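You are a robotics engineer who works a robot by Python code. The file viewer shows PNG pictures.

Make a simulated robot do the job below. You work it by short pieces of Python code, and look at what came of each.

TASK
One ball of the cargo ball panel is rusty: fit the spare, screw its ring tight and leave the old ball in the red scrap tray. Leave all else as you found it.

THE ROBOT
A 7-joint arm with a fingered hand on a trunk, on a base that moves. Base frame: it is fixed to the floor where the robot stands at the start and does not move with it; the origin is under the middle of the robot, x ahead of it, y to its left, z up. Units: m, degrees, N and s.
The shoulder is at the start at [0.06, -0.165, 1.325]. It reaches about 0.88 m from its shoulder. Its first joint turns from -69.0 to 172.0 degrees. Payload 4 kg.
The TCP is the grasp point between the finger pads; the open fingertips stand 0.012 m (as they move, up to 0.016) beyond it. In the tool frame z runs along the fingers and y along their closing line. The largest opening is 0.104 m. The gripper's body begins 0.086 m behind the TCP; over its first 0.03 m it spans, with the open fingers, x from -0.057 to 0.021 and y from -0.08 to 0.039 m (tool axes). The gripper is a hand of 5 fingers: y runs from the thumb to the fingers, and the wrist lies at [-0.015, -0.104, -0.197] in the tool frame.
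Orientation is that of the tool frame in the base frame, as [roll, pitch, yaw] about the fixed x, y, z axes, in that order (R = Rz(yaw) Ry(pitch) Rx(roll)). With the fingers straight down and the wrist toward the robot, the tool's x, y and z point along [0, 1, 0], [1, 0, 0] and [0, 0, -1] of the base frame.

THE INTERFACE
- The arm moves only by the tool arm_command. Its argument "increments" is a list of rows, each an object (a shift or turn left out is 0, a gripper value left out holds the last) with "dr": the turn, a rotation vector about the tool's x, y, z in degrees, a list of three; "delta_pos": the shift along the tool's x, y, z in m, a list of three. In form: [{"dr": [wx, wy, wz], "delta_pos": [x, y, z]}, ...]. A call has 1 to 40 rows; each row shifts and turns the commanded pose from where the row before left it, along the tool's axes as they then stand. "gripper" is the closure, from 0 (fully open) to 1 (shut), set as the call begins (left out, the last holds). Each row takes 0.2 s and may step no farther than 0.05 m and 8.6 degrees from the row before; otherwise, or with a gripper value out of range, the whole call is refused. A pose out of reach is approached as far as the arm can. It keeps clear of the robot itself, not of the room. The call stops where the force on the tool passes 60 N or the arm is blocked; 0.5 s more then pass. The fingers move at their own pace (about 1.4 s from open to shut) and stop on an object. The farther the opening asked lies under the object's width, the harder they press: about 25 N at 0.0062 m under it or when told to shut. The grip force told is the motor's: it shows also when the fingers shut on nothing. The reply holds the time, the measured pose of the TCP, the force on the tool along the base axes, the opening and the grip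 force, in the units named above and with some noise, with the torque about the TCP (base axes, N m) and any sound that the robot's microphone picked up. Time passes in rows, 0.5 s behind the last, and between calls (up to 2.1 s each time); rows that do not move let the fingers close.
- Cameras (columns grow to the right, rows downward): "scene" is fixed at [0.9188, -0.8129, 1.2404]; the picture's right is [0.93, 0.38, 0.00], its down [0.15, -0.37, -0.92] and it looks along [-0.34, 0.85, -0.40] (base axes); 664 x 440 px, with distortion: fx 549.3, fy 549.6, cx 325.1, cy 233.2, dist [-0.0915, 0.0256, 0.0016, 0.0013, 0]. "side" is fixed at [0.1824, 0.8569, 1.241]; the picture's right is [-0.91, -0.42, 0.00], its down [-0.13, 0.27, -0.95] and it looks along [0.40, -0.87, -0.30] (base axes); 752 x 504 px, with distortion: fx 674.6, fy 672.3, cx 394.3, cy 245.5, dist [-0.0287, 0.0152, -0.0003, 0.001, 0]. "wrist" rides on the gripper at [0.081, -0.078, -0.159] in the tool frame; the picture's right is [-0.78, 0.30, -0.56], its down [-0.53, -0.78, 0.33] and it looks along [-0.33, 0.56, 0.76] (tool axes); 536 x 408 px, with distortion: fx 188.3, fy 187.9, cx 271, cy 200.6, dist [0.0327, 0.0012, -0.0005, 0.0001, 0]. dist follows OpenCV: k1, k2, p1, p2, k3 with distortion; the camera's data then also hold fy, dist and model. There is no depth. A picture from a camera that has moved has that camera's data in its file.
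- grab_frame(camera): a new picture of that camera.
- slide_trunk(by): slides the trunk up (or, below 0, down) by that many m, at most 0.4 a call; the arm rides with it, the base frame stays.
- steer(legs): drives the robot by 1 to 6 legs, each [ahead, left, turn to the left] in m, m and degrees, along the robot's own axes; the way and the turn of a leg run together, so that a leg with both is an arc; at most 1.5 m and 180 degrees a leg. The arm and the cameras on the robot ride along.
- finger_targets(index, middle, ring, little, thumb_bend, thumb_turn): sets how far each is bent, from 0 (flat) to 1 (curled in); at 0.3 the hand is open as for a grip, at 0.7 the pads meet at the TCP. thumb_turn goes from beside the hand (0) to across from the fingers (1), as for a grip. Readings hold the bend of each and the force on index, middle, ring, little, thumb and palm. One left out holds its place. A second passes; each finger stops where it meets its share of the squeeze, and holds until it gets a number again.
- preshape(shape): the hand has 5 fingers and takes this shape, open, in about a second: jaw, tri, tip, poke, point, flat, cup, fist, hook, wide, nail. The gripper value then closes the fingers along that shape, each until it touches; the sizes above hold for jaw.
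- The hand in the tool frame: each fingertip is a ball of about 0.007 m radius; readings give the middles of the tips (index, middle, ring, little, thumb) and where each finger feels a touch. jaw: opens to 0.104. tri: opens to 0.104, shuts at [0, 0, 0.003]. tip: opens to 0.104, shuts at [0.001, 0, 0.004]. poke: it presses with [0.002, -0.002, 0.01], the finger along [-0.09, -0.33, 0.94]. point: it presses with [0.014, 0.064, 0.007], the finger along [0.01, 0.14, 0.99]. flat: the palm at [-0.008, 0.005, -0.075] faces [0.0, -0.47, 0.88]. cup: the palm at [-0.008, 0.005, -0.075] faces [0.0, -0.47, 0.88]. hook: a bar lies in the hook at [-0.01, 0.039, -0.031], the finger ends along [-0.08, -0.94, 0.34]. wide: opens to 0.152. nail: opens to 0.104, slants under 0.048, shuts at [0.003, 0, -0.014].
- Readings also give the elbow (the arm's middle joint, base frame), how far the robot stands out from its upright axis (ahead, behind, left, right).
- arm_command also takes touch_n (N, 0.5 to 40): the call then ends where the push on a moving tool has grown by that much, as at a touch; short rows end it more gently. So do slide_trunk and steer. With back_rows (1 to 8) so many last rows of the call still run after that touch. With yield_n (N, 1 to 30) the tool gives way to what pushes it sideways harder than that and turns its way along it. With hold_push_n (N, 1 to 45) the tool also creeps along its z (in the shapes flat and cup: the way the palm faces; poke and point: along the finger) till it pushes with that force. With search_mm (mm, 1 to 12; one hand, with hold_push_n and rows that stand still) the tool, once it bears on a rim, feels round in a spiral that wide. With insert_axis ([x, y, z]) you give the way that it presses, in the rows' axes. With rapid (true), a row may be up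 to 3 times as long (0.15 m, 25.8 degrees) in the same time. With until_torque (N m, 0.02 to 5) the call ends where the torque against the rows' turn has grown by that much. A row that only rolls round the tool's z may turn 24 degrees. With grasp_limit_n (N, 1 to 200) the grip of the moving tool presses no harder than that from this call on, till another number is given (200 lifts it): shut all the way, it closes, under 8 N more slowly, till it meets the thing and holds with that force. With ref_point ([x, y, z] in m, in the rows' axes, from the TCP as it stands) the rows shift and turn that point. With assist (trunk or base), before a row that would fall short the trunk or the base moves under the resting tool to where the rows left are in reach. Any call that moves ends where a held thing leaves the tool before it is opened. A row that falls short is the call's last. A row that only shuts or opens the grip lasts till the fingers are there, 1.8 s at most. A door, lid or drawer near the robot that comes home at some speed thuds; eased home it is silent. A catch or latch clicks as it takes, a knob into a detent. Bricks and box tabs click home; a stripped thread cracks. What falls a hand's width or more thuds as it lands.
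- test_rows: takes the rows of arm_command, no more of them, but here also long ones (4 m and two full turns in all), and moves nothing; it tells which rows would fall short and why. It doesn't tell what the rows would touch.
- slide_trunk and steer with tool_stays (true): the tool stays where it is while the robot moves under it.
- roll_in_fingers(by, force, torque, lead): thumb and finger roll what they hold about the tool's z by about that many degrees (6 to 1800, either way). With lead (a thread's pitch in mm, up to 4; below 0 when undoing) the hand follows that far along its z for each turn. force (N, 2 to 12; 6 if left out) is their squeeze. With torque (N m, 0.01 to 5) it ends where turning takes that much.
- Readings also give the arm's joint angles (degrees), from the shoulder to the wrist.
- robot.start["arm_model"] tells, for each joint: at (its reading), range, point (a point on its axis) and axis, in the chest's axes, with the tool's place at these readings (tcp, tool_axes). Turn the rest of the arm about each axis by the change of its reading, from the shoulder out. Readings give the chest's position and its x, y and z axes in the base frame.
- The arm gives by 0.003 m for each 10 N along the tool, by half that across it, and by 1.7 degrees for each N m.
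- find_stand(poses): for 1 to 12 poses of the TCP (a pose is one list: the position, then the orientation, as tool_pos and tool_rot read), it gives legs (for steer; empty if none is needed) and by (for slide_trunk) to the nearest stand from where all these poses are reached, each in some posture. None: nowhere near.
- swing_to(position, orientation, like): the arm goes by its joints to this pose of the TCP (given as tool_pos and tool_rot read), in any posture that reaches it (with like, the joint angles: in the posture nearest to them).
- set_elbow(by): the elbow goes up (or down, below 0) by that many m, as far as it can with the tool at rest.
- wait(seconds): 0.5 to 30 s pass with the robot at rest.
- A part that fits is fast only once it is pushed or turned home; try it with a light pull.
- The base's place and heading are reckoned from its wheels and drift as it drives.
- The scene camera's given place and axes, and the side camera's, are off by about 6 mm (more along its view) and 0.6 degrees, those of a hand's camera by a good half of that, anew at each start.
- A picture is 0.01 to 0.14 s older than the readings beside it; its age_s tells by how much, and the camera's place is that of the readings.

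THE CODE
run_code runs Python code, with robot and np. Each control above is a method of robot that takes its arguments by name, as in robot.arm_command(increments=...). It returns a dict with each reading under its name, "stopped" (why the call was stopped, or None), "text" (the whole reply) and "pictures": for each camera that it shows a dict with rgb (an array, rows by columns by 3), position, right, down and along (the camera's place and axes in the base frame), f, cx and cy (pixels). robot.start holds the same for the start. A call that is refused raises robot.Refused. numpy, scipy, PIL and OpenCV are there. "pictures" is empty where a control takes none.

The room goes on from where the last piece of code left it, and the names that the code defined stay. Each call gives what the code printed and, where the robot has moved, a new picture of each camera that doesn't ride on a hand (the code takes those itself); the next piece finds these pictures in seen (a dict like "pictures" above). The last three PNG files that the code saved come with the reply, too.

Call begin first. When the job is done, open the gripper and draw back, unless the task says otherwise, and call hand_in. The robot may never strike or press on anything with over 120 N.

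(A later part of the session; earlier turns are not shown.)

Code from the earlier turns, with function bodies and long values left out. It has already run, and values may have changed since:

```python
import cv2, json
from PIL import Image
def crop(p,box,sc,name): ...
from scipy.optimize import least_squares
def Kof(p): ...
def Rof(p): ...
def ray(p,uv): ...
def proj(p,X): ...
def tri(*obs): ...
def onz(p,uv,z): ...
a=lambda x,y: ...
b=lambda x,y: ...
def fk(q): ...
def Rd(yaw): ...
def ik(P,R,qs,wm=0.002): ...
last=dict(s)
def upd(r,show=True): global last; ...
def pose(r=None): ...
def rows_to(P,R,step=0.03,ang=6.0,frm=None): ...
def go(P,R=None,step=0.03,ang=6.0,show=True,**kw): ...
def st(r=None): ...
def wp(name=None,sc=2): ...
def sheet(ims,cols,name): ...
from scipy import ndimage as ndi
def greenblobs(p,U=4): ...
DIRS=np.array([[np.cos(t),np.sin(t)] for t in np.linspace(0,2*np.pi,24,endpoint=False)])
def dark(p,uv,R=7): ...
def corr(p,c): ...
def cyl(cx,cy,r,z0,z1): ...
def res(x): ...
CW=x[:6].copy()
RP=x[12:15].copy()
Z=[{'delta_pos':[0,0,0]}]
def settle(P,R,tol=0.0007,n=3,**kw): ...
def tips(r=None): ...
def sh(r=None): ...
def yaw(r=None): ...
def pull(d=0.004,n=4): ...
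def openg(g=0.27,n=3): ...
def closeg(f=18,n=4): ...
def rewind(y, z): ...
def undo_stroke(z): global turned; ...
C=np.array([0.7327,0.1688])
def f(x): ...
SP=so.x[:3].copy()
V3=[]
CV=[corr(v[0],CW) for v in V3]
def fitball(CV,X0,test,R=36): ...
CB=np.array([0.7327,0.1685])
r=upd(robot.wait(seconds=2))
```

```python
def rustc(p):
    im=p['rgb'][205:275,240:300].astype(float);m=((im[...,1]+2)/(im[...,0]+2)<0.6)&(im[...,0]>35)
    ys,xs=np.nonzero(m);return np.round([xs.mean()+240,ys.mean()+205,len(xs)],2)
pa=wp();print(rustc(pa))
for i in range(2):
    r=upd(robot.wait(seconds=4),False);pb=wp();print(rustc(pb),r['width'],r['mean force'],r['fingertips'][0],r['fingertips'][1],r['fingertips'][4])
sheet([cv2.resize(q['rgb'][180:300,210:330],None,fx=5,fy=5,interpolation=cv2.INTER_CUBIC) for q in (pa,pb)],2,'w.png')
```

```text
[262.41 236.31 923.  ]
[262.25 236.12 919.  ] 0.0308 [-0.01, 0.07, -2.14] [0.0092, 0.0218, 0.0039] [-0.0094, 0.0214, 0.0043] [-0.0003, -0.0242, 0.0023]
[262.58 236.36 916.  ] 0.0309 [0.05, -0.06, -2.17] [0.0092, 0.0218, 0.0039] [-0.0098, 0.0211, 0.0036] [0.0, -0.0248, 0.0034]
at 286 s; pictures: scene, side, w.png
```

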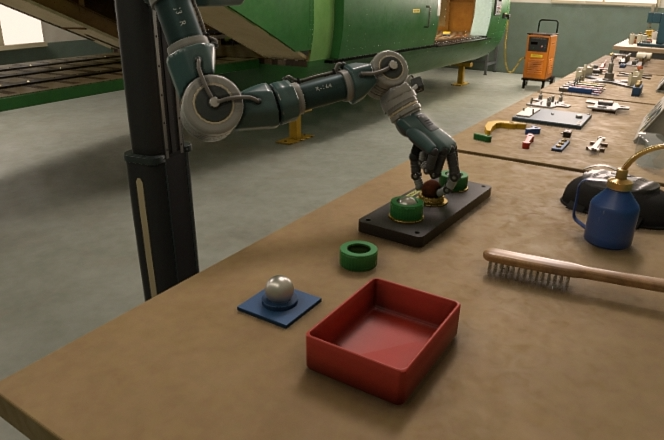

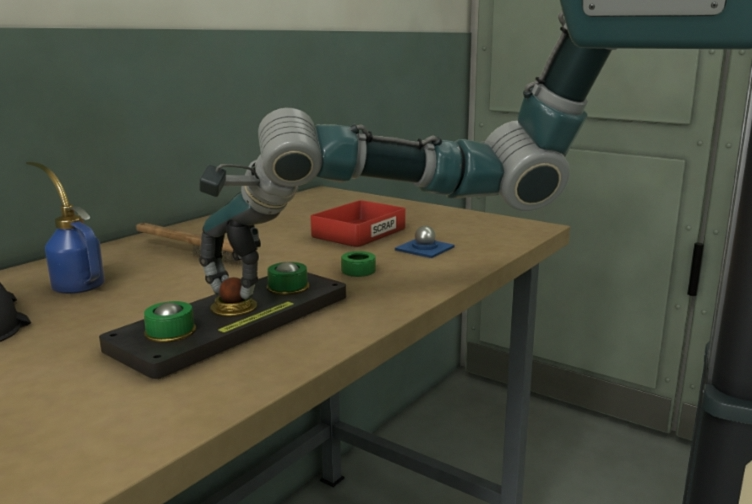

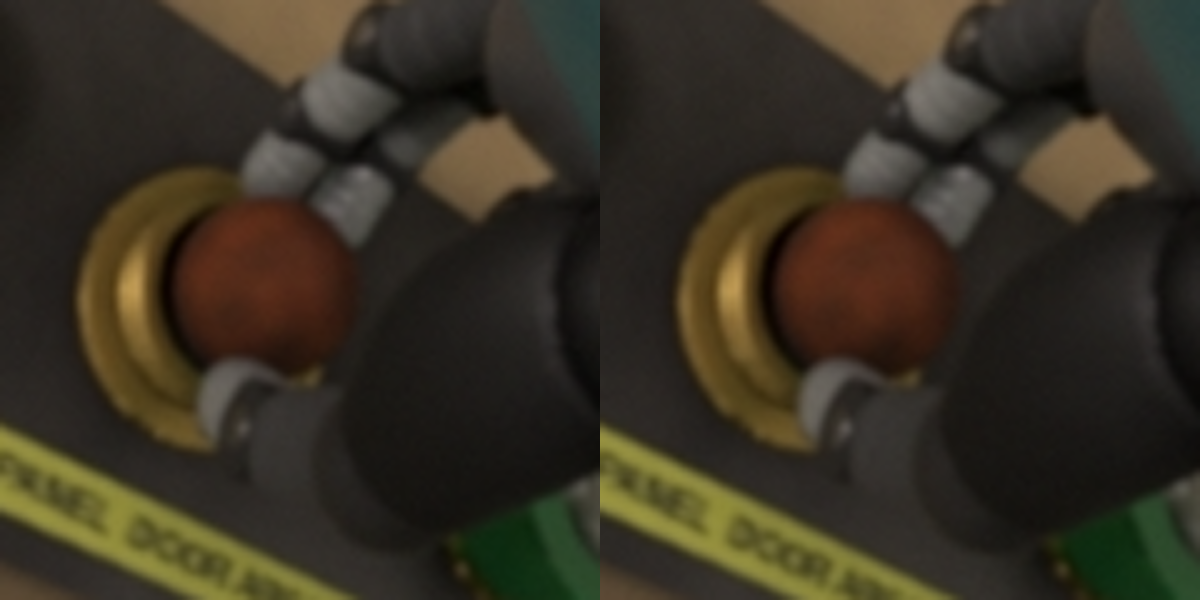

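```python
go([*CB,0.965],77,step=0.006);print(rustc(wp()))
TR=np.array([0.780,-0.294])+np.array([-0.008,0.004])
print(robot.test_rows(increments=rows_to([*TR,0.965],Rd(55),0.1,20)+[{'delta_pos':[0,0,0.08]}])['text'])
go([*TR,0.965],55,step=0.015,ang=3);print(rustc(wp()))
settle([*TR,0.965],55)
p=wp('w.png')
```

```text
t 288.6 pos [0.7318, 0.1686, 0.9645] rot [-179.9, -0.2, 77.1] F [0.7, 0.5, -1.0] T [0.03, 0.0, 0.01] w 0.0309 g 12.2 ff [6.1, 4.7, 0.0, 0.0, 10.1, 0.0] 
    >> touch: [[0.0073, 0.0181, 0.0039], [-0.0065, 0.0167, 0.0045], -, -, [0.0014, -0.019, 0.0031]]
    >> joints allow a turn about the tool's z of: [60.0, -230.0]
[262.39 236.31 903.  ]
every row is in reach
fingertips at the last pose, as now bent (base frame): [[0.794, -0.297, 0.885], [0.783, -0.311, 0.885], [0.753, -0.309, 0.954], [0.746, -0.318, 0.96], [0.752, -0.277, 0.886]]
t 295.3 pos [0.7717, -0.2905, 0.9684] rot [179.8, 0.4, 55.1] F [0.9, -0.5, -2.2] T [0.0, -0.01, 0.01] w 0.0308 g 12.3 ff [5.7, 5.4, 0.1, 0.1, 10.2, 0.0] 
    >> touch: [[0.007, 0.0172, 0.0039], [-0.0071, 0.0168, 0.0036], -, -, [-0.0001, -0.019, 0.0022]]
    >> joints allow a turn about the tool's z of: [110.0, -100.0]
[ 258.09  236.79 2019.  ]
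t 297.7 pos [0.7734, -0.2908, 0.9642] rot [179.9, -0.1, 55.1] F [-0.1, -0.4, -2.9] T [0.0, 0.02, 0.04] w 0.0308 g 12.0 ff [5.8, 5.4, 0.1, 0.1, 10.2, 0.0] 
    >> touch: [[0.0064, 0.0177, 0.004], [-0.0069, 0.0175, 0.0033], -, -, [0.0005, -0.0186, 0.0032]]
    >> joints allow a turn about the tool's z of: [100.0, -100.0]
at 298 s; pictures: scene, side, w.png
```

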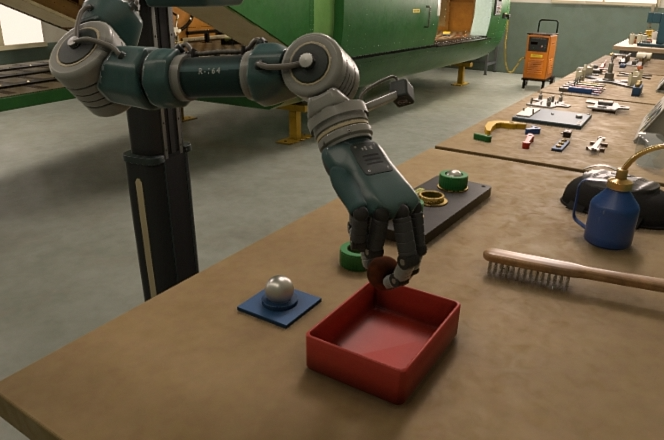

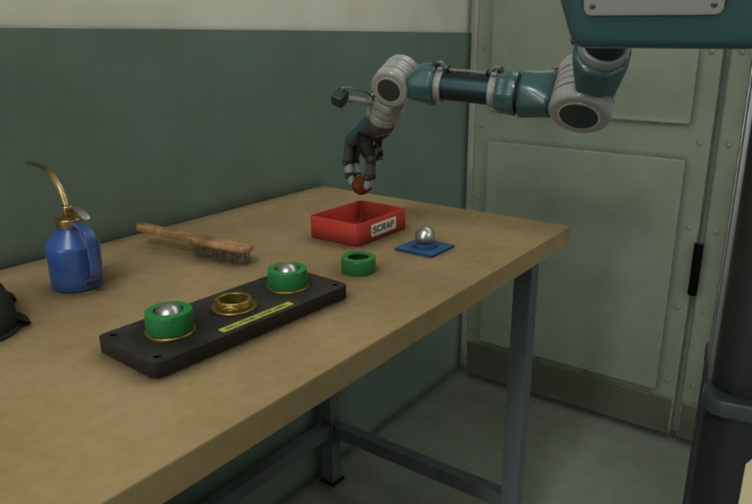

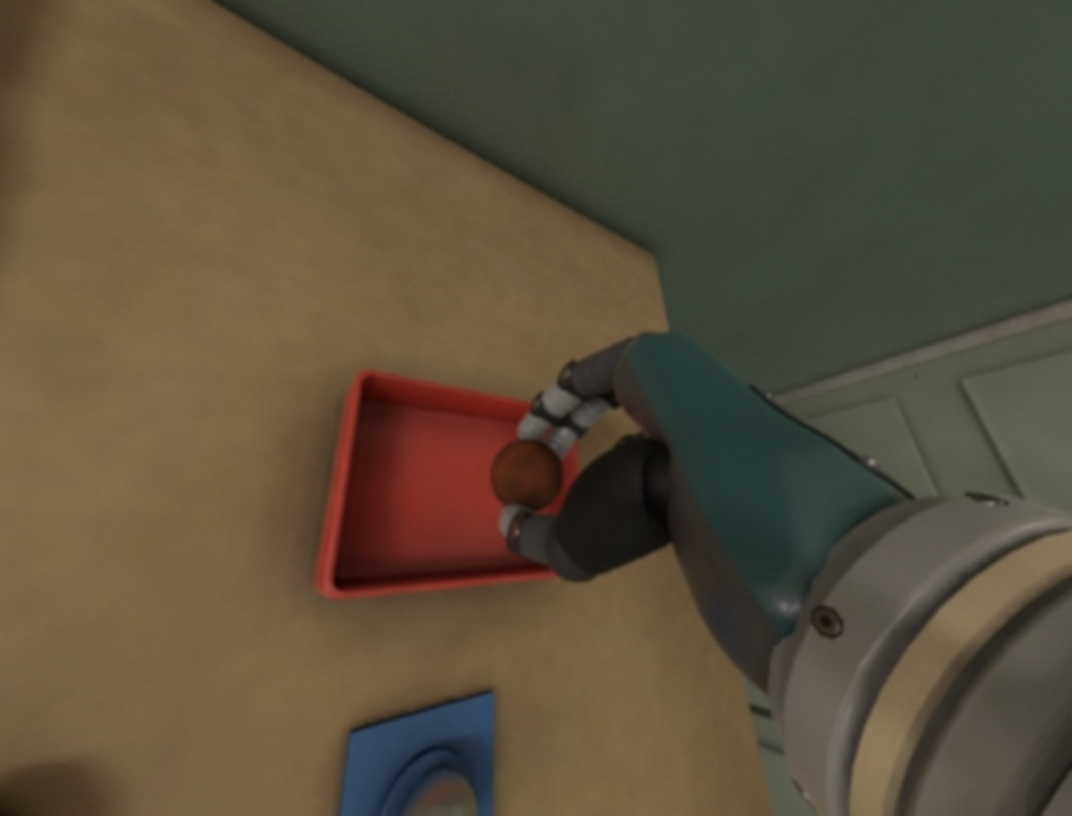

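```python
pc=corr(p,CW);print(onz(pc,(329/2,592/2),0.905),onz(pc,(364/2,374/2),0.905))
r=go([*TR,0.90],55,step=0.006,touch_n=3)
if not r['stopped']:
    r=upd(robot.arm_command(increments=[{'delta_pos':[0,0,0.0012]}]*20,touch_n=2))
r=upd(robot.wait(seconds=0.6))
p=wp('w.png')
```

```text
[ 0.7382 -0.2086  0.905 ] [ 0.849  -0.2304  0.905 ]
t 300.7 pos [0.772, -0.2892, 0.9003] rot [179.9, -0.1, 55.1] F [0.7, -0.3, -2.1] T [-0.01, 0.0, -0.01] w 0.0303 g 11.7 ff [5.4, 4.9, 0.0, 0.0, 9.2, 0.0] 
    >> touch: [[0.0069, 0.0172, 0.0041], [-0.0073, 0.0168, 0.0037], -, -, [-0.0011, -0.019, 0.0034]]
    >> joints allow a turn about the tool's z of: [90.0, -80.0]
t 303.8 pos [0.7698, -0.2877, 0.8888] rot [179.9, -0.1, 55.1] F [0.0, 0.8, -1.4] T [-0.03, 0.0, -0.02] w 0.031 g 11.7 ff [6.0, 4.5, 0.0, 0.0, 9.9, 0.0] STOP stopped in row 13: the force on the tool changed by as much as was asked; the commanded pose now lies on the row's line, as far along as the tool got
    >> touch: [[0.0076, 0.0168, 0.0041], [-0.0071, 0.0172, 0.004], -, -, [0.0, -0.0197, 0.0033]]
    >> joints allow a turn about the tool's z of: [90.0, -80.0]
    >> stopped in row 13: the force on the tool changed by as much as was asked; the commanded pose now lies on the row's line, as far along as the tool got
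t 304.4 pos [0.771, -0.2883, 0.8892] rot [179.9, -0.1, 55.1] F [0.6, -0.3, -0.3] T [-0.02, 0.01, 0.03] w 0.0306 g 11.9 ff [5.7, 4.5, 0.0, 0.0, 10.3, 0.1] 
    >> mean force: [-0.22, 0.29, -1.34]
    >> touch: [[0.0079, 0.0169, 0.0038], [-0.0068, 0.0173, 0.0037], -, -, [0.0001, -0.0202, 0.0036]]
at 304 s; pictures: scene, side, w.png
```

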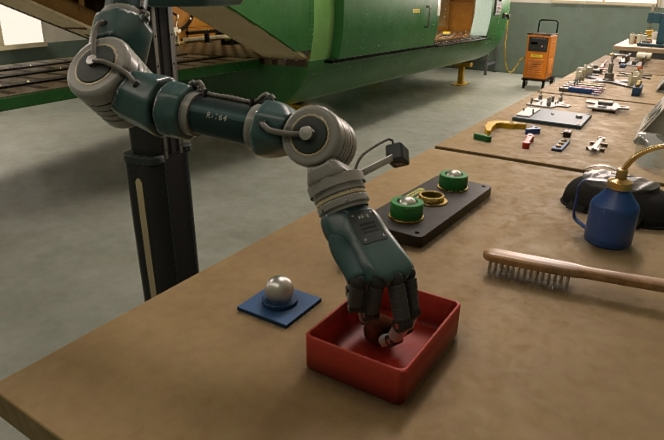

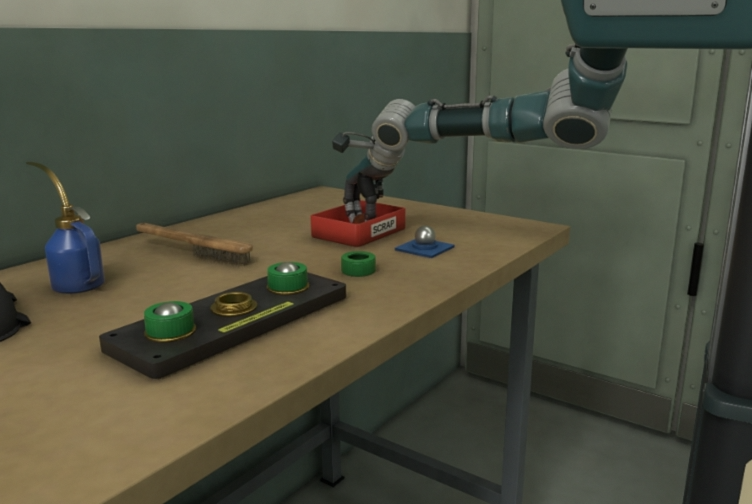

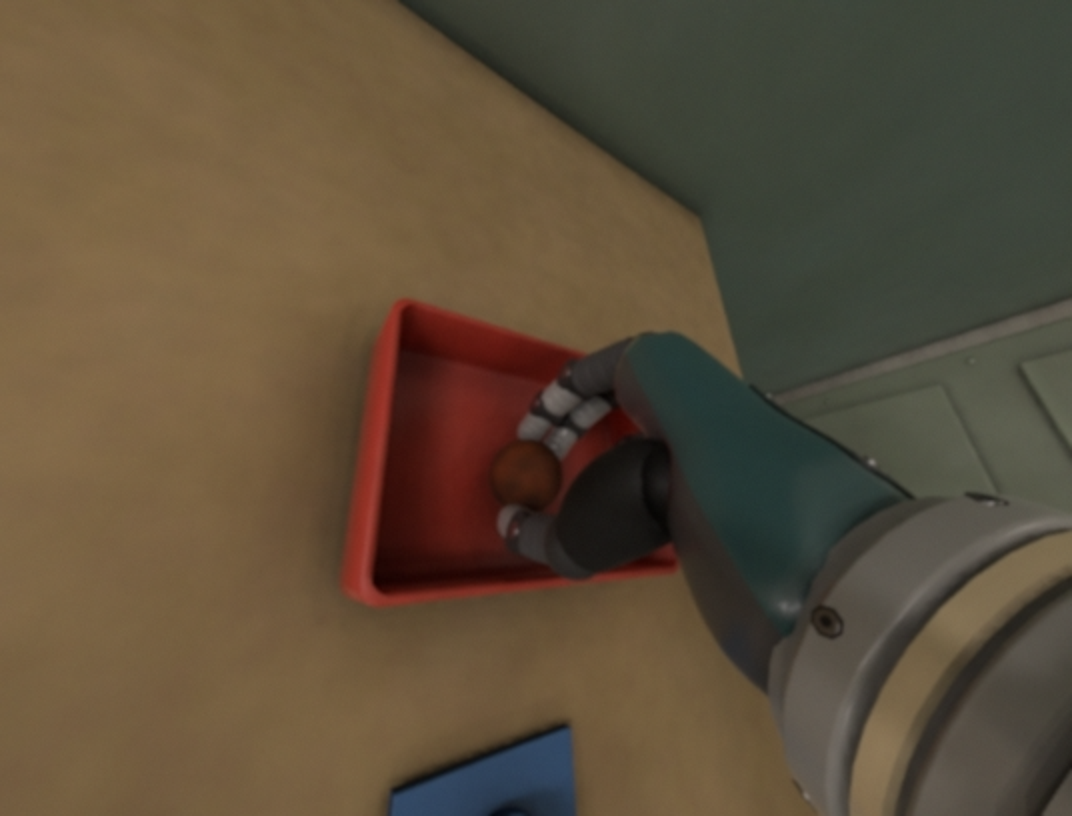

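```python
upd(robot.arm_command(increments=[{'delta_pos':[0,0,0.0008]}]+Z*2),False);sh()
openg(0.54,4);sh()
upd(robot.wait(seconds=1),False)
p0,R=pose()
go([p0[0],p0[1],0.97],R,step=0.007,touch_n=4)
p=wp('w.png')
```

```text
pos [0.771, -0.2882, 0.8892] rot [179.9, -0.1, 55.1] F [0.0, -0.1, 0.0] T [0.04, 0.02, 0.05] w 0.0306 ff [5.7, 4.8, 10.3]  
pos [0.7716, -0.2883, 0.8881] rot [179.9, -0.1, 55.1] F [0.7, -0.1, 1.1] T [0.04, -0.01, -0.01] w 0.0479 ff [0.1, 0.1, 0.0]  
t 311.6 pos [0.7717, -0.288, 0.9681] rot [179.9, -0.1, 55.1] F [-0.4, 0.1, -0.7] T [0.03, -0.01, -0.01] w 0.0479 g 0.0 ff [0.0, 0.0, 0.0, 0.0, 0.0, 0.0] 
    >> joints allow a turn about the tool's z of: [110.0, -100.0]
at 312 s; pictures: scene, side, w.png
```

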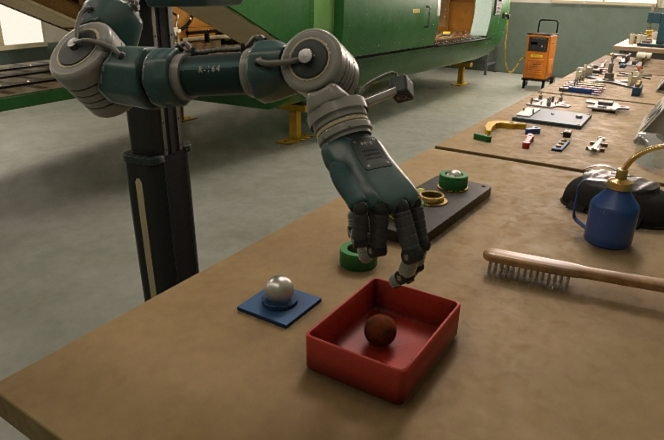

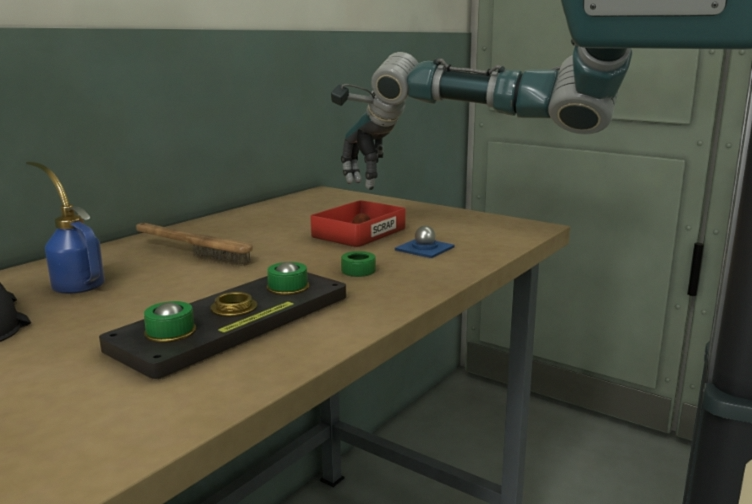

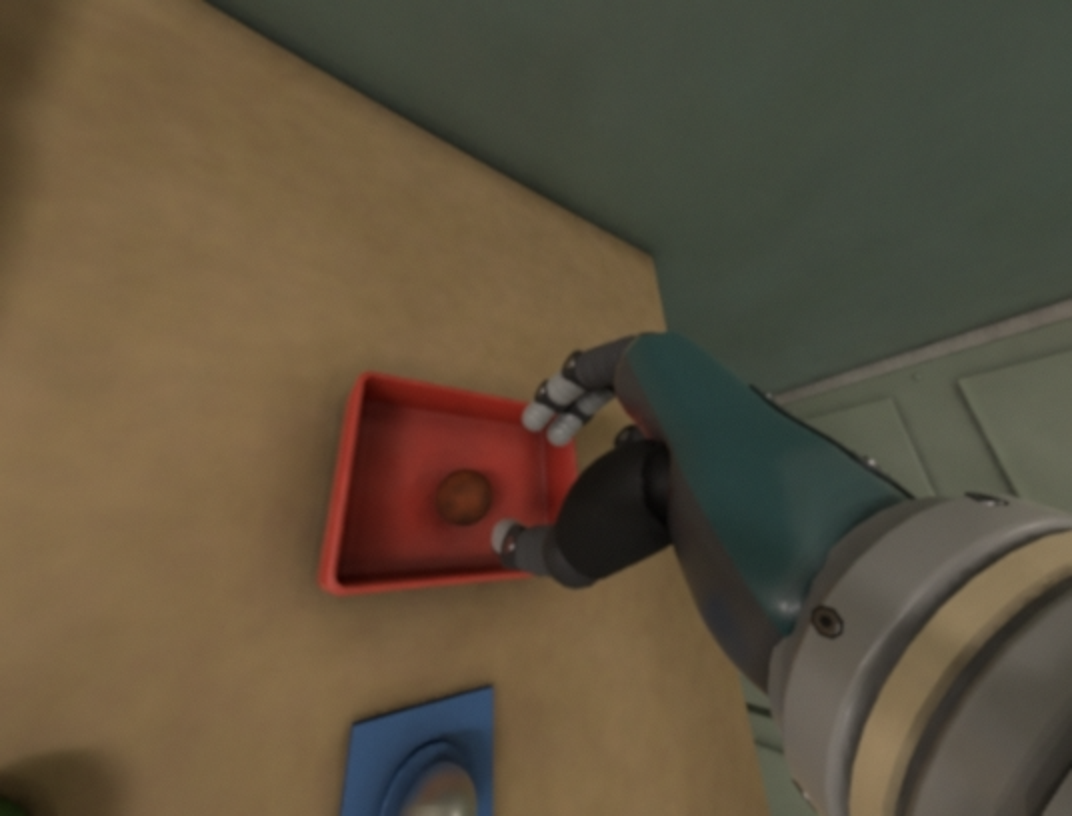

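```python
openg(0.45)
go([SP[0],SP[1],0.96],70,step=0.02,show=False)
go([SP[0],SP[1],0.915],70,step=0.01,show=False);settle([SP[0],SP[1],0.915],70)
upd(robot.wait(seconds=0.5),False)
p=wp();pc=corr(p,CW)
x=fitball([pc],SP,lambda im:(im[...,2]-im[...,0])/(im[...,2]+im[...,0]+10)-0.10)
o=pc['position'];d=x-o
for z in (0.883,0.8856,0.888): print(z,o+d*(z-o[2])/d[2])
```

```text
t 318.8 pos [0.6231, -0.2528, 0.9128] rot [-179.8, 0.1, 70.0] F [0.6, 0.3, -0.2] T [-0.01, 0.01, -0.03] w 0.0558 g 0.1 ff [0.1, 0.0, 0.1, 0.0, 0.0, 0.1] 
    >> joints allow a turn about the tool's z of: [220.0, -30.0]
[ 0.6234 -0.2516  0.8865] 0.00025959399204811794
0.883 [ 0.6242 -0.2534  0.883 ]
0.8856 [ 0.6236 -0.252   0.8856]
0.888 [ 0.623  -0.2508  0.888 ]
at 319 s; pictures: scene, side, w.png
```

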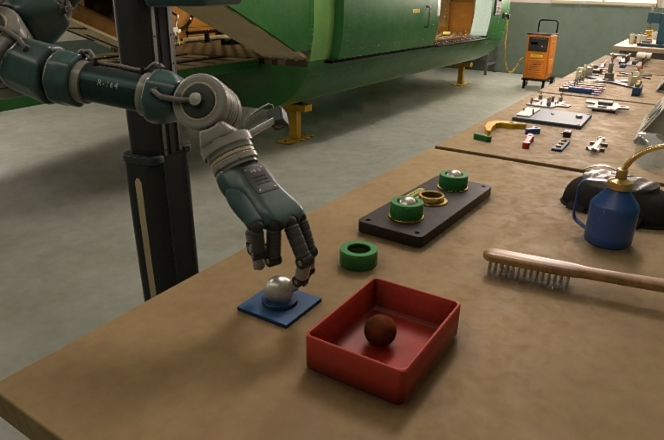

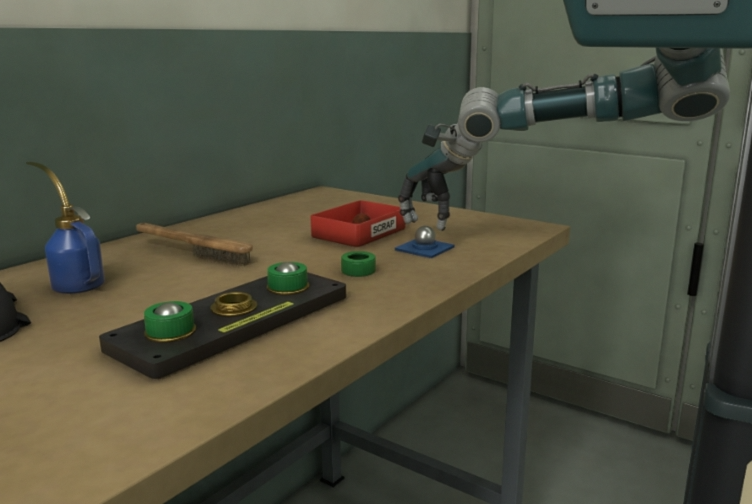

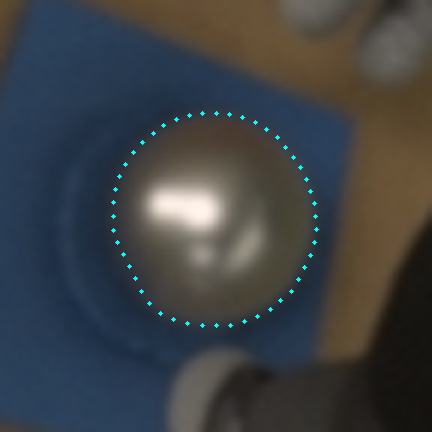

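```python
def tool_ray(p,r,uv):
    P,R=pose(r);o,d=ray(corr(p,CW),uv);return R.T@(o-P),R.T@d
o,d=tool_ray(p,last,(262.6,237.4));print('old ball in tool frame',o+d*(0-o[0])/d[0])
G=np.array([0.6236,-0.2525,0.8885])
go(G,70,step=0.003,touch_n=3);settle(G,70,touch_n=3)
closeg(6,5);st();print(last['fingertips'])
closeg(12,3);st();print(last['fingertips'])
r=upd(robot.arm_command(increments=[{'delta_pos':[0,0,-0.0013]}]*4+Z*4));print(r['fingertips'])
pa=wp();r=upd(robot.wait(seconds=4));print(r['fingertips']);pb=wp()
sheet([cv2.resize(q['rgb'][180:300,210:330],None,fx=5,fy=5,interpolation=cv2.INTER_CUBIC) for q in (pa,pb)],2,'w.png')
crop(robot.grab_frame(camera='scene')['pictures']['scene'],(230,230,340,330),8,'a.png')
```

```text
old ball in tool frame [0.     0.0002 0.0043]
t 321.4 pos [0.6241, -0.254, 0.8899] rot [179.6, 0.0, 70.1] F [-0.3, 0.2, -0.2] T [-0.02, -0.02, -0.01] w 0.0558 g 0.0 ff [0.1, 0.0, 0.0, 0.1, 0.0, 0.0] 
    >> joints allow a turn about the tool's z of: [210.0, -30.0]
t 323.9 pos [0.6233, -0.2525, 0.8886] rot [-179.8, 0.3, 70.0] F [-0.5, -0.7, 0.3] T [0.01, 0.01, -0.03] w 0.0558 g 0.1 ff [0.0, 0.0, 0.0, 0.0, 0.1, 0.0] 
    >> joints allow a turn about the tool's z of: [210.0, -30.0]
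t 326.1 pos [0.624, -0.2526, 0.8874] rot [-179.8, 0.3, 70.0] F [-1.0, 0.3, 0.4] T [-0.01, 0.0, 0.01] w 0.0324 g 5.9 ff [2.6, 2.8, 0.0, 0.0, 6.0, 0.1] 
    >> mean force: [-0.26, 0.01, 0.06]
    >> touch: [[0.0087, 0.018, 0.0043], [-0.0064, 0.0162, 0.0043], -, -, [0.0013, -0.0181, 0.0019]]
    >> joints allow a turn about the tool's z of: [210.0, -30.0]
[[0.0085, 0.0231, 0.0046], [-0.0088, 0.0219, 0.0039], [-0.0249, -0.0064, -0.062], [-0.036, -0.0066, -0.0677], [0.0001, -0.0257, 0.0026]]
t 326.8 pos [0.6241, -0.2525, 0.8873] rot [-179.8, 0.3, 70.0] F [-0.5, -0.2, -0.5] T [0.01, 0.0, 0.0] w 0.0309 g 12.1 ff [5.3, 5.8, 0.1, 0.1, 11.3, 0.0] 
    >> mean force: [-0.82, 0.06, -0.02]
    >> touch: [[0.0082, 0.0174, 0.0044], [-0.0066, 0.017, 0.0046], -, -, [0.0002, -0.0188, 0.0027]]
    >> joints allow a turn about the tool's z of: [210.0, -30.0]
[[0.0088, 0.0217, 0.0041], [-0.009, 0.021, 0.0042], [-0.0248, -0.0051, -0.0643], [-0.0373, -0.0064, -0.0705], [-0.0003, -0.024, 0.0034]]
t 328.5 pos [0.6241, -0.2529, 0.8929] rot [-179.8, 0.3, 70.0] F [-0.1, 0.5, -2.3] T [-0.01, 0.01, 0.03] w 0.0301 g 11.9 ff [5.6, 5.8, 0.0, 0.1, 11.1, 0.0] 
    >> mean force: [-0.23, -0.23, -2.08]
    >> touch: [[0.0077, 0.0176, 0.0041], [-0.0053, 0.0168, 0.0046], -, -, [0.0002, -0.0192, 0.0025]]
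    >> joints allow a turn about the tool's z of: [210.0, -30.0]
[[0.0094, 0.0217, 0.0046], [-0.0072, 0.0209, 0.0041], [-0.0248, -0.0051, -0.0643], [-0.0373, -0.0064, -0.0705], [-0.0003, -0.024, 0.0034]]
t 332.5 pos [0.6241, -0.2529, 0.8928] rot [-179.8, 0.3, 70.0] F [-0.5, -0.4, -1.6] T [0.06, 0.03, 0.0] w 0.03 g 11.9 ff [6.0, 6.1, 0.0, 0.0, 11.3, 0.0] 
    >> mean force: [0.01, -0.12, -2.27]
    >> touch: [[0.0085, 0.018, 0.0034], [-0.0062, 0.0175, 0.0032], -, -, [0.0012, -0.019, 0.0035]]
[[0.0085, 0.0221, 0.0039], [-0.0072, 0.0209, 0.0041], [-0.0244, -0.0035, -0.0661], [-0.0374, -0.0061, -0.0704], [-0.0003, -0.024, 0.0034]]
at 333 s; pictures: scene, side, w.png, a.png
```

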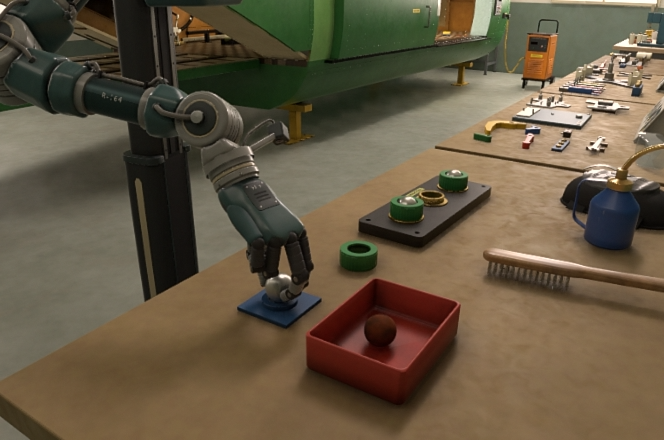

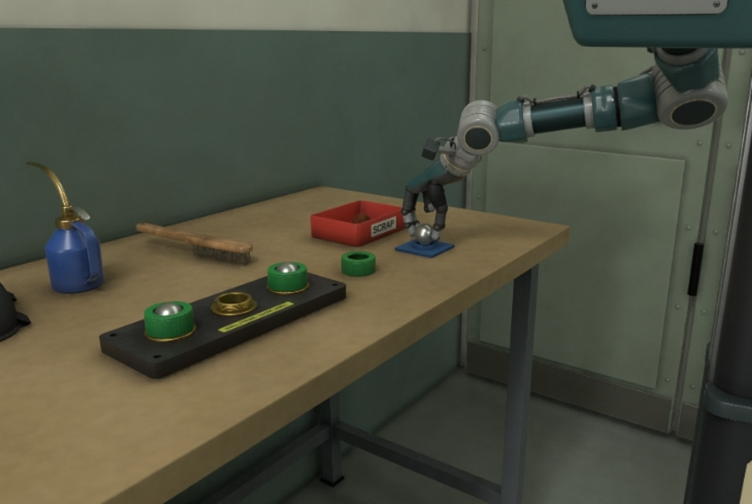

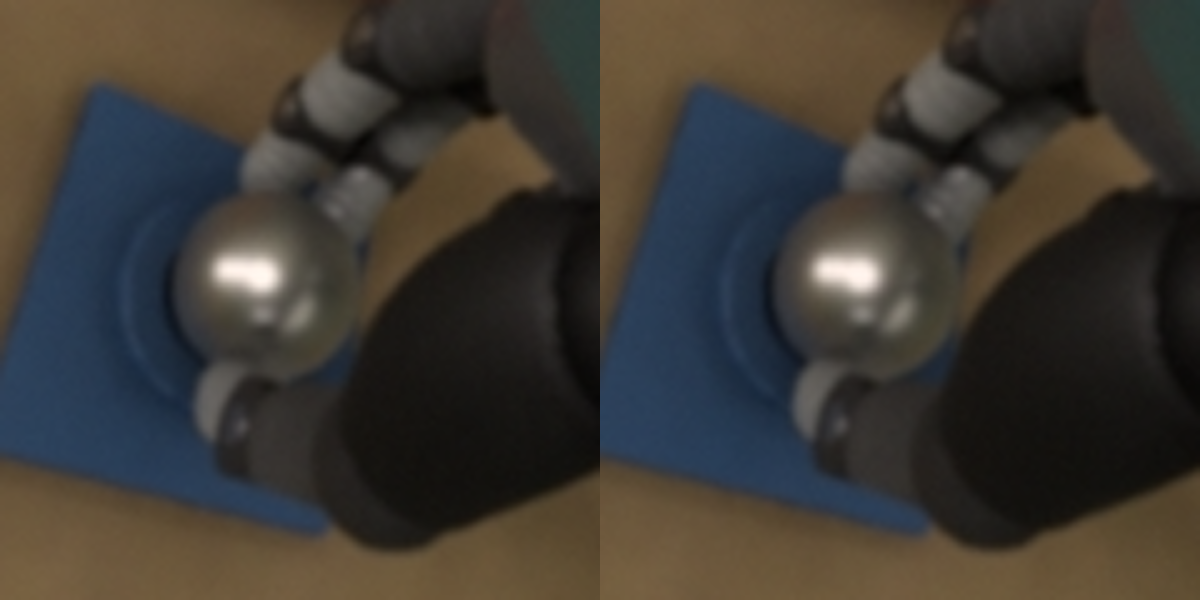

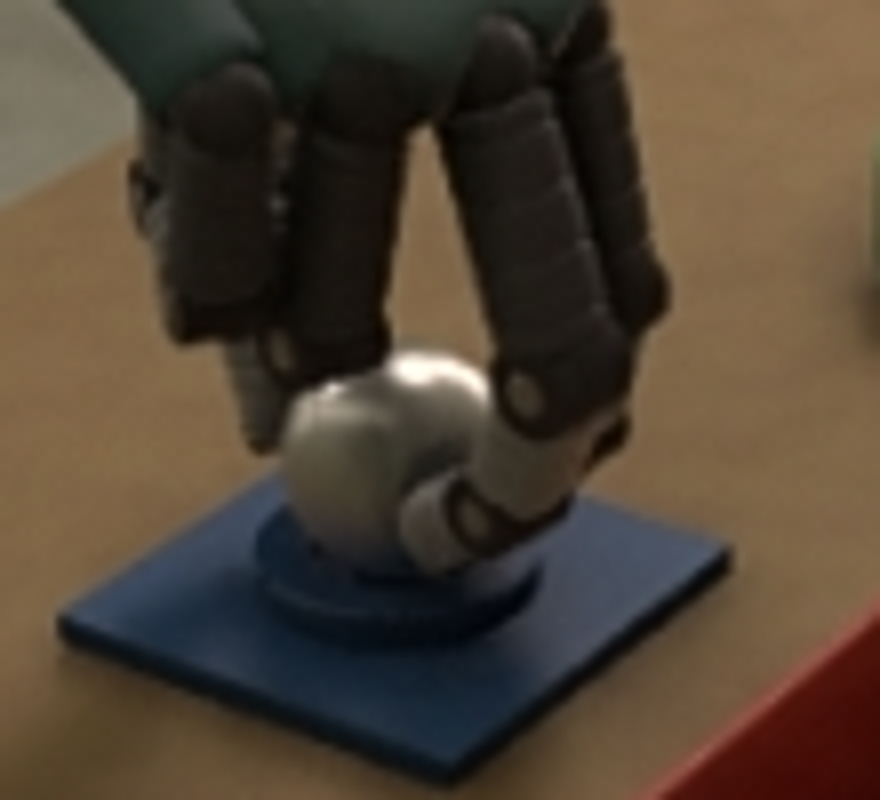

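```python
go([G[0],G[1],0.965],70,step=0.006,show=False);sh()
go([0.735,0.10,0.965],77,step=0.015,show=False);sh()
p1=wp()
go([*CB,0.965],77,step=0.012,show=False);sh()
go([*CB,0.935],77,step=0.006,show=False);settle([*CB,0.935],77)
p2=wp();print(last['joint angles'])
u,v=proj(corr(p1,CW),[*CB,0.89])[0].astype(int)
sheet([cv2.resize(p1['rgb'][v-60:v+60,u-60:u+60],None,fx=5,fy=5,interpolation=cv2.INTER_CUBIC),cv2.resize(p2['rgb'][180:300,200:320],None,fx=5,fy=5,interpolation=cv2.INTER_CUBIC)],2,'w.png')
crop(robot.grab_frame(camera='side')['pictures']['side'],(170,230,300,330),7,'b.png')
```

```text
pos [0.6227, -0.2522, 0.9664] rot [179.8, -0.1, 70.1] F [0.0, 0.4, -2.0] T [0.0, -0.04, 0.01] w 0.029 ff [6.0, 5.1, 11.2]  
pos [0.736, 0.1006, 0.9643] rot [179.9, 0.1, 76.9] F [0.3, 0.8, -2.1] T [-0.02, -0.02, 0.06] w 0.0293 ff [6.5, 5.4, 11.8]  
pos [0.7309, 0.1699, 0.9645] rot [179.9, 0.1, 77.4] F [-0.7, 0.3, -2.3] T [-0.01, 0.01, 0.04] w 0.0293 ff [6.5, 5.5, 11.7]  
t 346.4 pos [0.7316, 0.1695, 0.9362] rot [179.9, 0.1, 77.3] F [-0.3, -0.2, -2.8] T [-0.02, 0.01, -0.02] w 0.0296 g 12.0 ff [6.3, 5.6, 0.1, 0.1, 11.7, 0.1] 
    >> touch: [[0.0086, 0.0183, 0.0035], [-0.0067, 0.0157, 0.0043], -, -, [-0.0004, -0.0185, 0.003]]
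    >> joints allow a turn about the tool's z of: [70.0, -220.0]
[23.0, 10.9, -44.7, 96.2, -7.5, -84.5, 57.1]
at 346 s; pictures: scene, side, w.png, b.png
```

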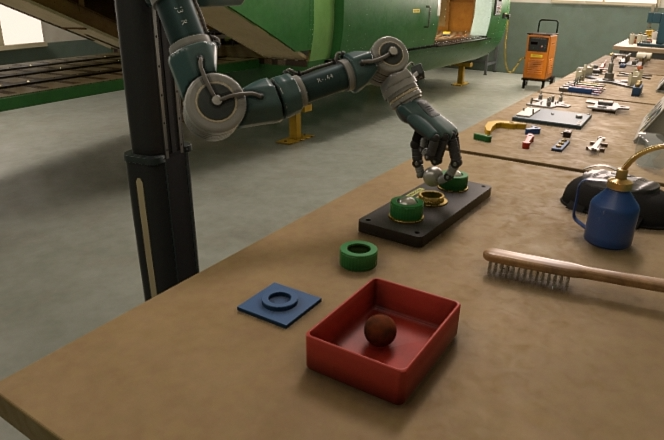

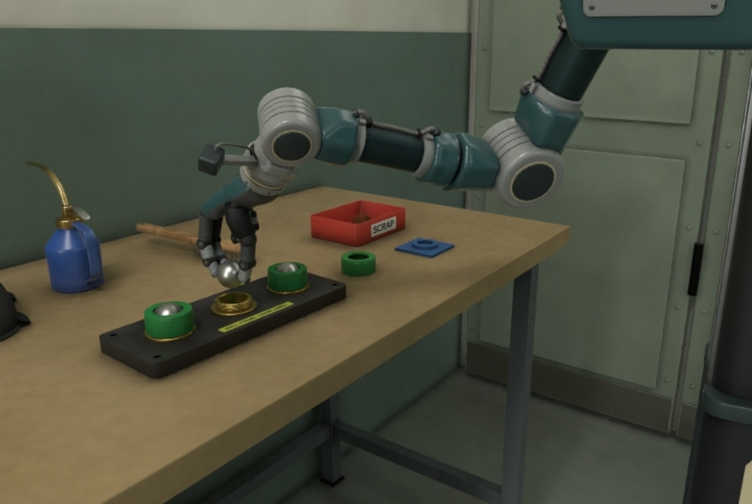

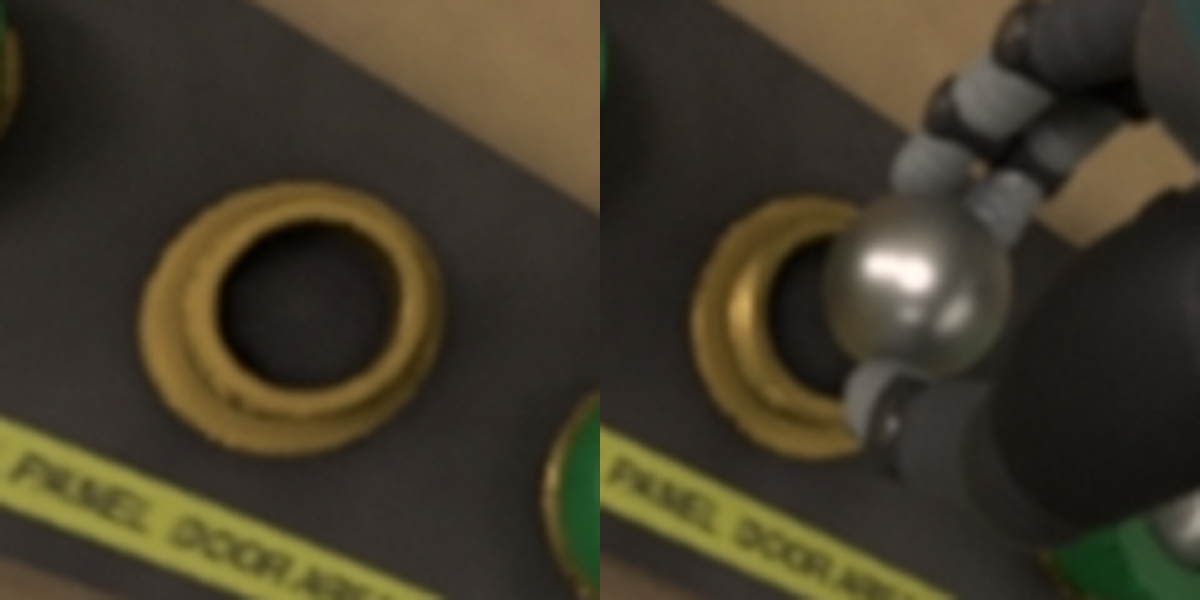

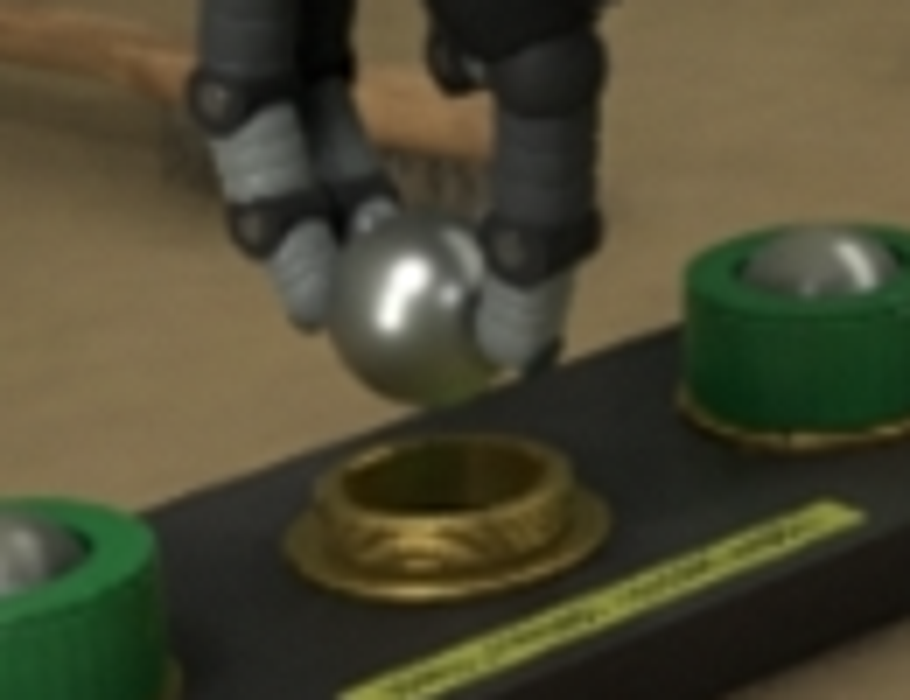

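```python
T=np.array([0.7328,0.1682])
go([*T,0.914],77,step=0.003,touch_n=3,show=False);sh();settle([*T,0.914],77,touch_n=3)
r=upd(robot.arm_command(increments=[{'delta_pos':[0,0,0.001]}]*14,touch_n=2.5))
r=upd(robot.wait(seconds=0.6))
crop(robot.grab_frame(camera='side')['pictures']['side'],(170,240,300,340),7,'b.png')
p2=wp();Image.fromarray(cv2.resize(p2['rgb'][180:300,200:320],None,fx=5,fy=5,interpolation=cv2.INTER_CUBIC)).save('w.png')
```

```text
pos [0.7351, 0.1662, 0.9126] rot [179.9, 0.0, 76.9] F [0.5, -0.7, -2.6] T [-0.03, 0.02, -0.01] w 0.0299 ff [6.1, 6.2, 12.1]  
t 351.2 pos [0.7316, 0.1671, 0.9156] rot [179.9, 0.0, 76.9] F [-0.3, -0.1, -1.9] T [0.01, 0.0, 0.01] w 0.0299 g 11.9 ff [6.2, 6.2, 0.1, 0.0, 12.1, 0.0] 
    >> touch: [[0.0074, 0.0169, 0.0037], [-0.0067, 0.0158, 0.0038], -, -, [-0.0002, -0.0199, 0.0031]]
    >> joints allow a turn about the tool's z of: [80.0, -210.0]
t 353.9 pos [0.7317, 0.1674, 0.9065] rot [179.9, 0.0, 76.9] F [0.6, -0.3, -1.4] T [-0.03, -0.04, 0.02] w 0.0299 g 11.8 ff [5.9, 7.9, 0.1, 0.0, 11.5, 0.1] STOP stopped in row 11: the force on the tool changed by as much as was asked; the commanded pose now lies on the row's line, as far along as the tool got
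    >> touch: [[0.0075, 0.0166, 0.0039], [-0.0077, 0.0163, 0.0037], -, -, [-0.0001, -0.0205, 0.0032]]
    >> joints allow a turn about the tool's z of: [80.0, -190.0]
    >> stopped in row 11: the force on the tool changed by as much as was asked; the commanded pose now lies on the row's line, as far along as the tool got
t 354.5 pos [0.7317, 0.1672, 0.9065] rot [179.9, 0.0, 76.9] F [-0.2, 1.2, -1.2] T [-0.02, -0.03, 0.04] w 0.0299 g 11.7 ff [5.8, 7.9, 0.0, 0.0, 11.5, 0.0] 
    >> mean force: [0.08, 0.57, -1.31]
    >> touch: [[0.0062, 0.0169, 0.0038], [-0.0075, 0.0157, 0.0041], -, -, [0.0, -0.0196, 0.0034]]
at 355 s; pictures: scene, side, b.png, w.png
```

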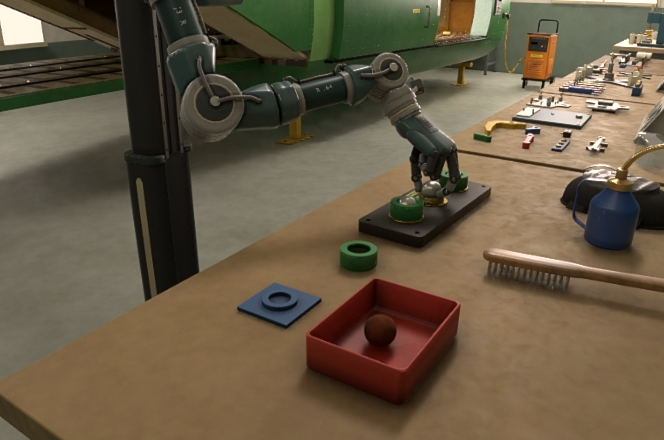

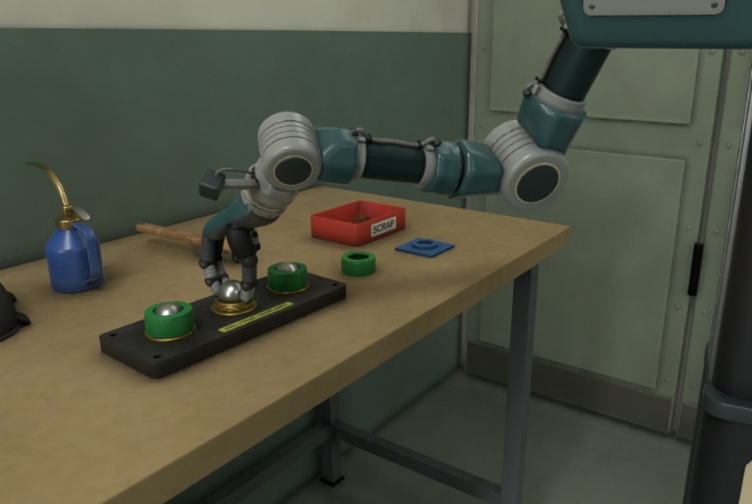

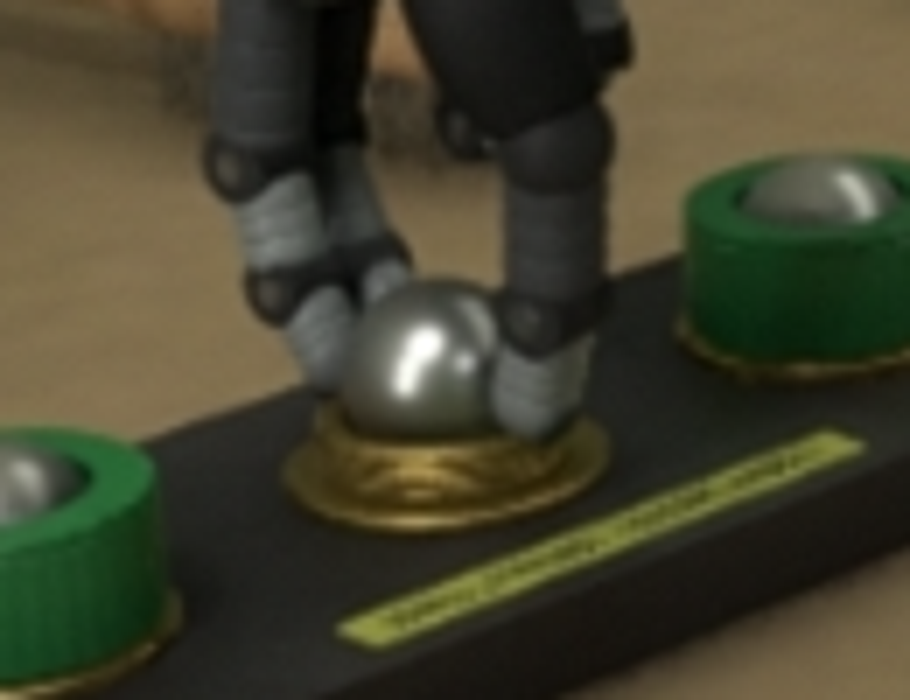

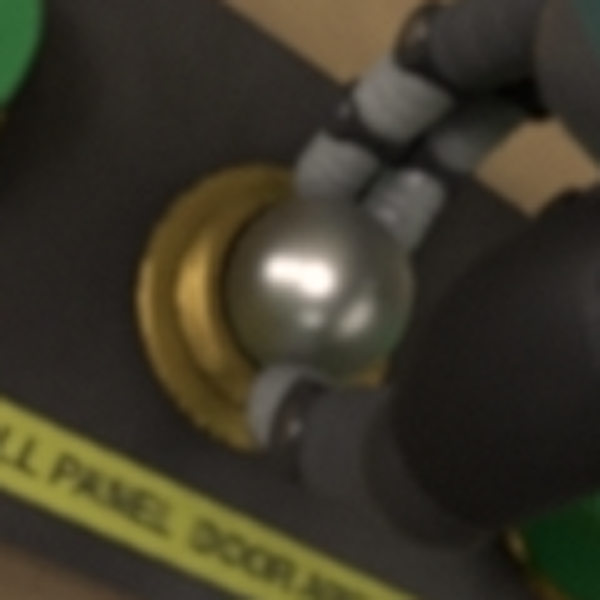

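```python
openg(0.5,4);sh()
p0,R=pose()
go([p0[0],p0[1],0.93],R,step=0.005,show=False);sh()
go([p0[0],p0[1],0.97],R,step=0.012,show=False)
openg(0.25)
go([0.679,-0.090,0.97],100,step=0.025,show=False)
go([0.679,-0.090,0.92],100,step=0.015,show=False);settle([0.679,-0.090,0.92],100)
upd(robot.wait(seconds=0.5),False);print(last['joint angles'])
p=wp('w.png');pc=corr(p,CW)
def fitring(pc,X0,h=RP[2]-RP[1]):
    c=proj(pc,X0)[0];hull=min(greenblobs(pc),key=lambda q:np.linalg.norm(q.mean(0)-c));sp=(hull@DIRS.T).max(0)
    so=least_squares(lambda x:(proj(pc,cyl(x[0],x[1],RP[0],X0[2]-h,X0[2]))@DIRS.T).max(0)-sp,X0[:2],loss='cauchy',f_scale=0.5,x_scale=0.001)
    return so.x,so.fun.round(1)
print(fitring(pc,[0.679,-0.09,0.889],0.026))
crop(robot.grab_frame(camera='side')['pictures']['side'],(170,240,300,340),7,'b.png')
```

```text
pos [0.7317, 0.1672, 0.9069] rot [179.9, 0.0, 76.9] F [0.1, -0.2, 0.7] T [0.01, 0.01, -0.04] w 0.0523 ff [0.0, 0.1, 0.1]  
pos [0.7322, 0.1679, 0.9304] rot [179.8, -0.1, 76.9] F [0.1, 0.2, -0.9] T [-0.02, 0.01, 0.01] w 0.0523 ff [0.0, 0.0, 0.0]  
t 368.1 pos [0.6783, -0.09, 0.9196] rot [-179.7, 0.1, 100.2] F [-0.6, -0.5, -0.8] T [0.01, 0.01, 0.01] w 0.0761 g 0.0 ff [0.0, 0.0, 0.0, 0.0, 0.0, 0.0] 
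    >> joints allow a turn about the tool's z of: [230.0, -190.0]
[4.3, 52.4, -26.1, 106.4, 33.5, -49.9, 24.8]
(array([ 0.6784, -0.0929]), array([ 2.9,  2.5,  1.8,  1.3,  0.6, -0.2,  0.6,  2.1,  1.3,  0.4,  0.1, -0.3, -0.2,  0. ,  0.5,  1.2,  0.3,  1.2,  1.8,  2.2,  2.7,  2.9,  2.9,
        3.1]))
at 369 s; pictures: scene, side, w.png, b.png
```

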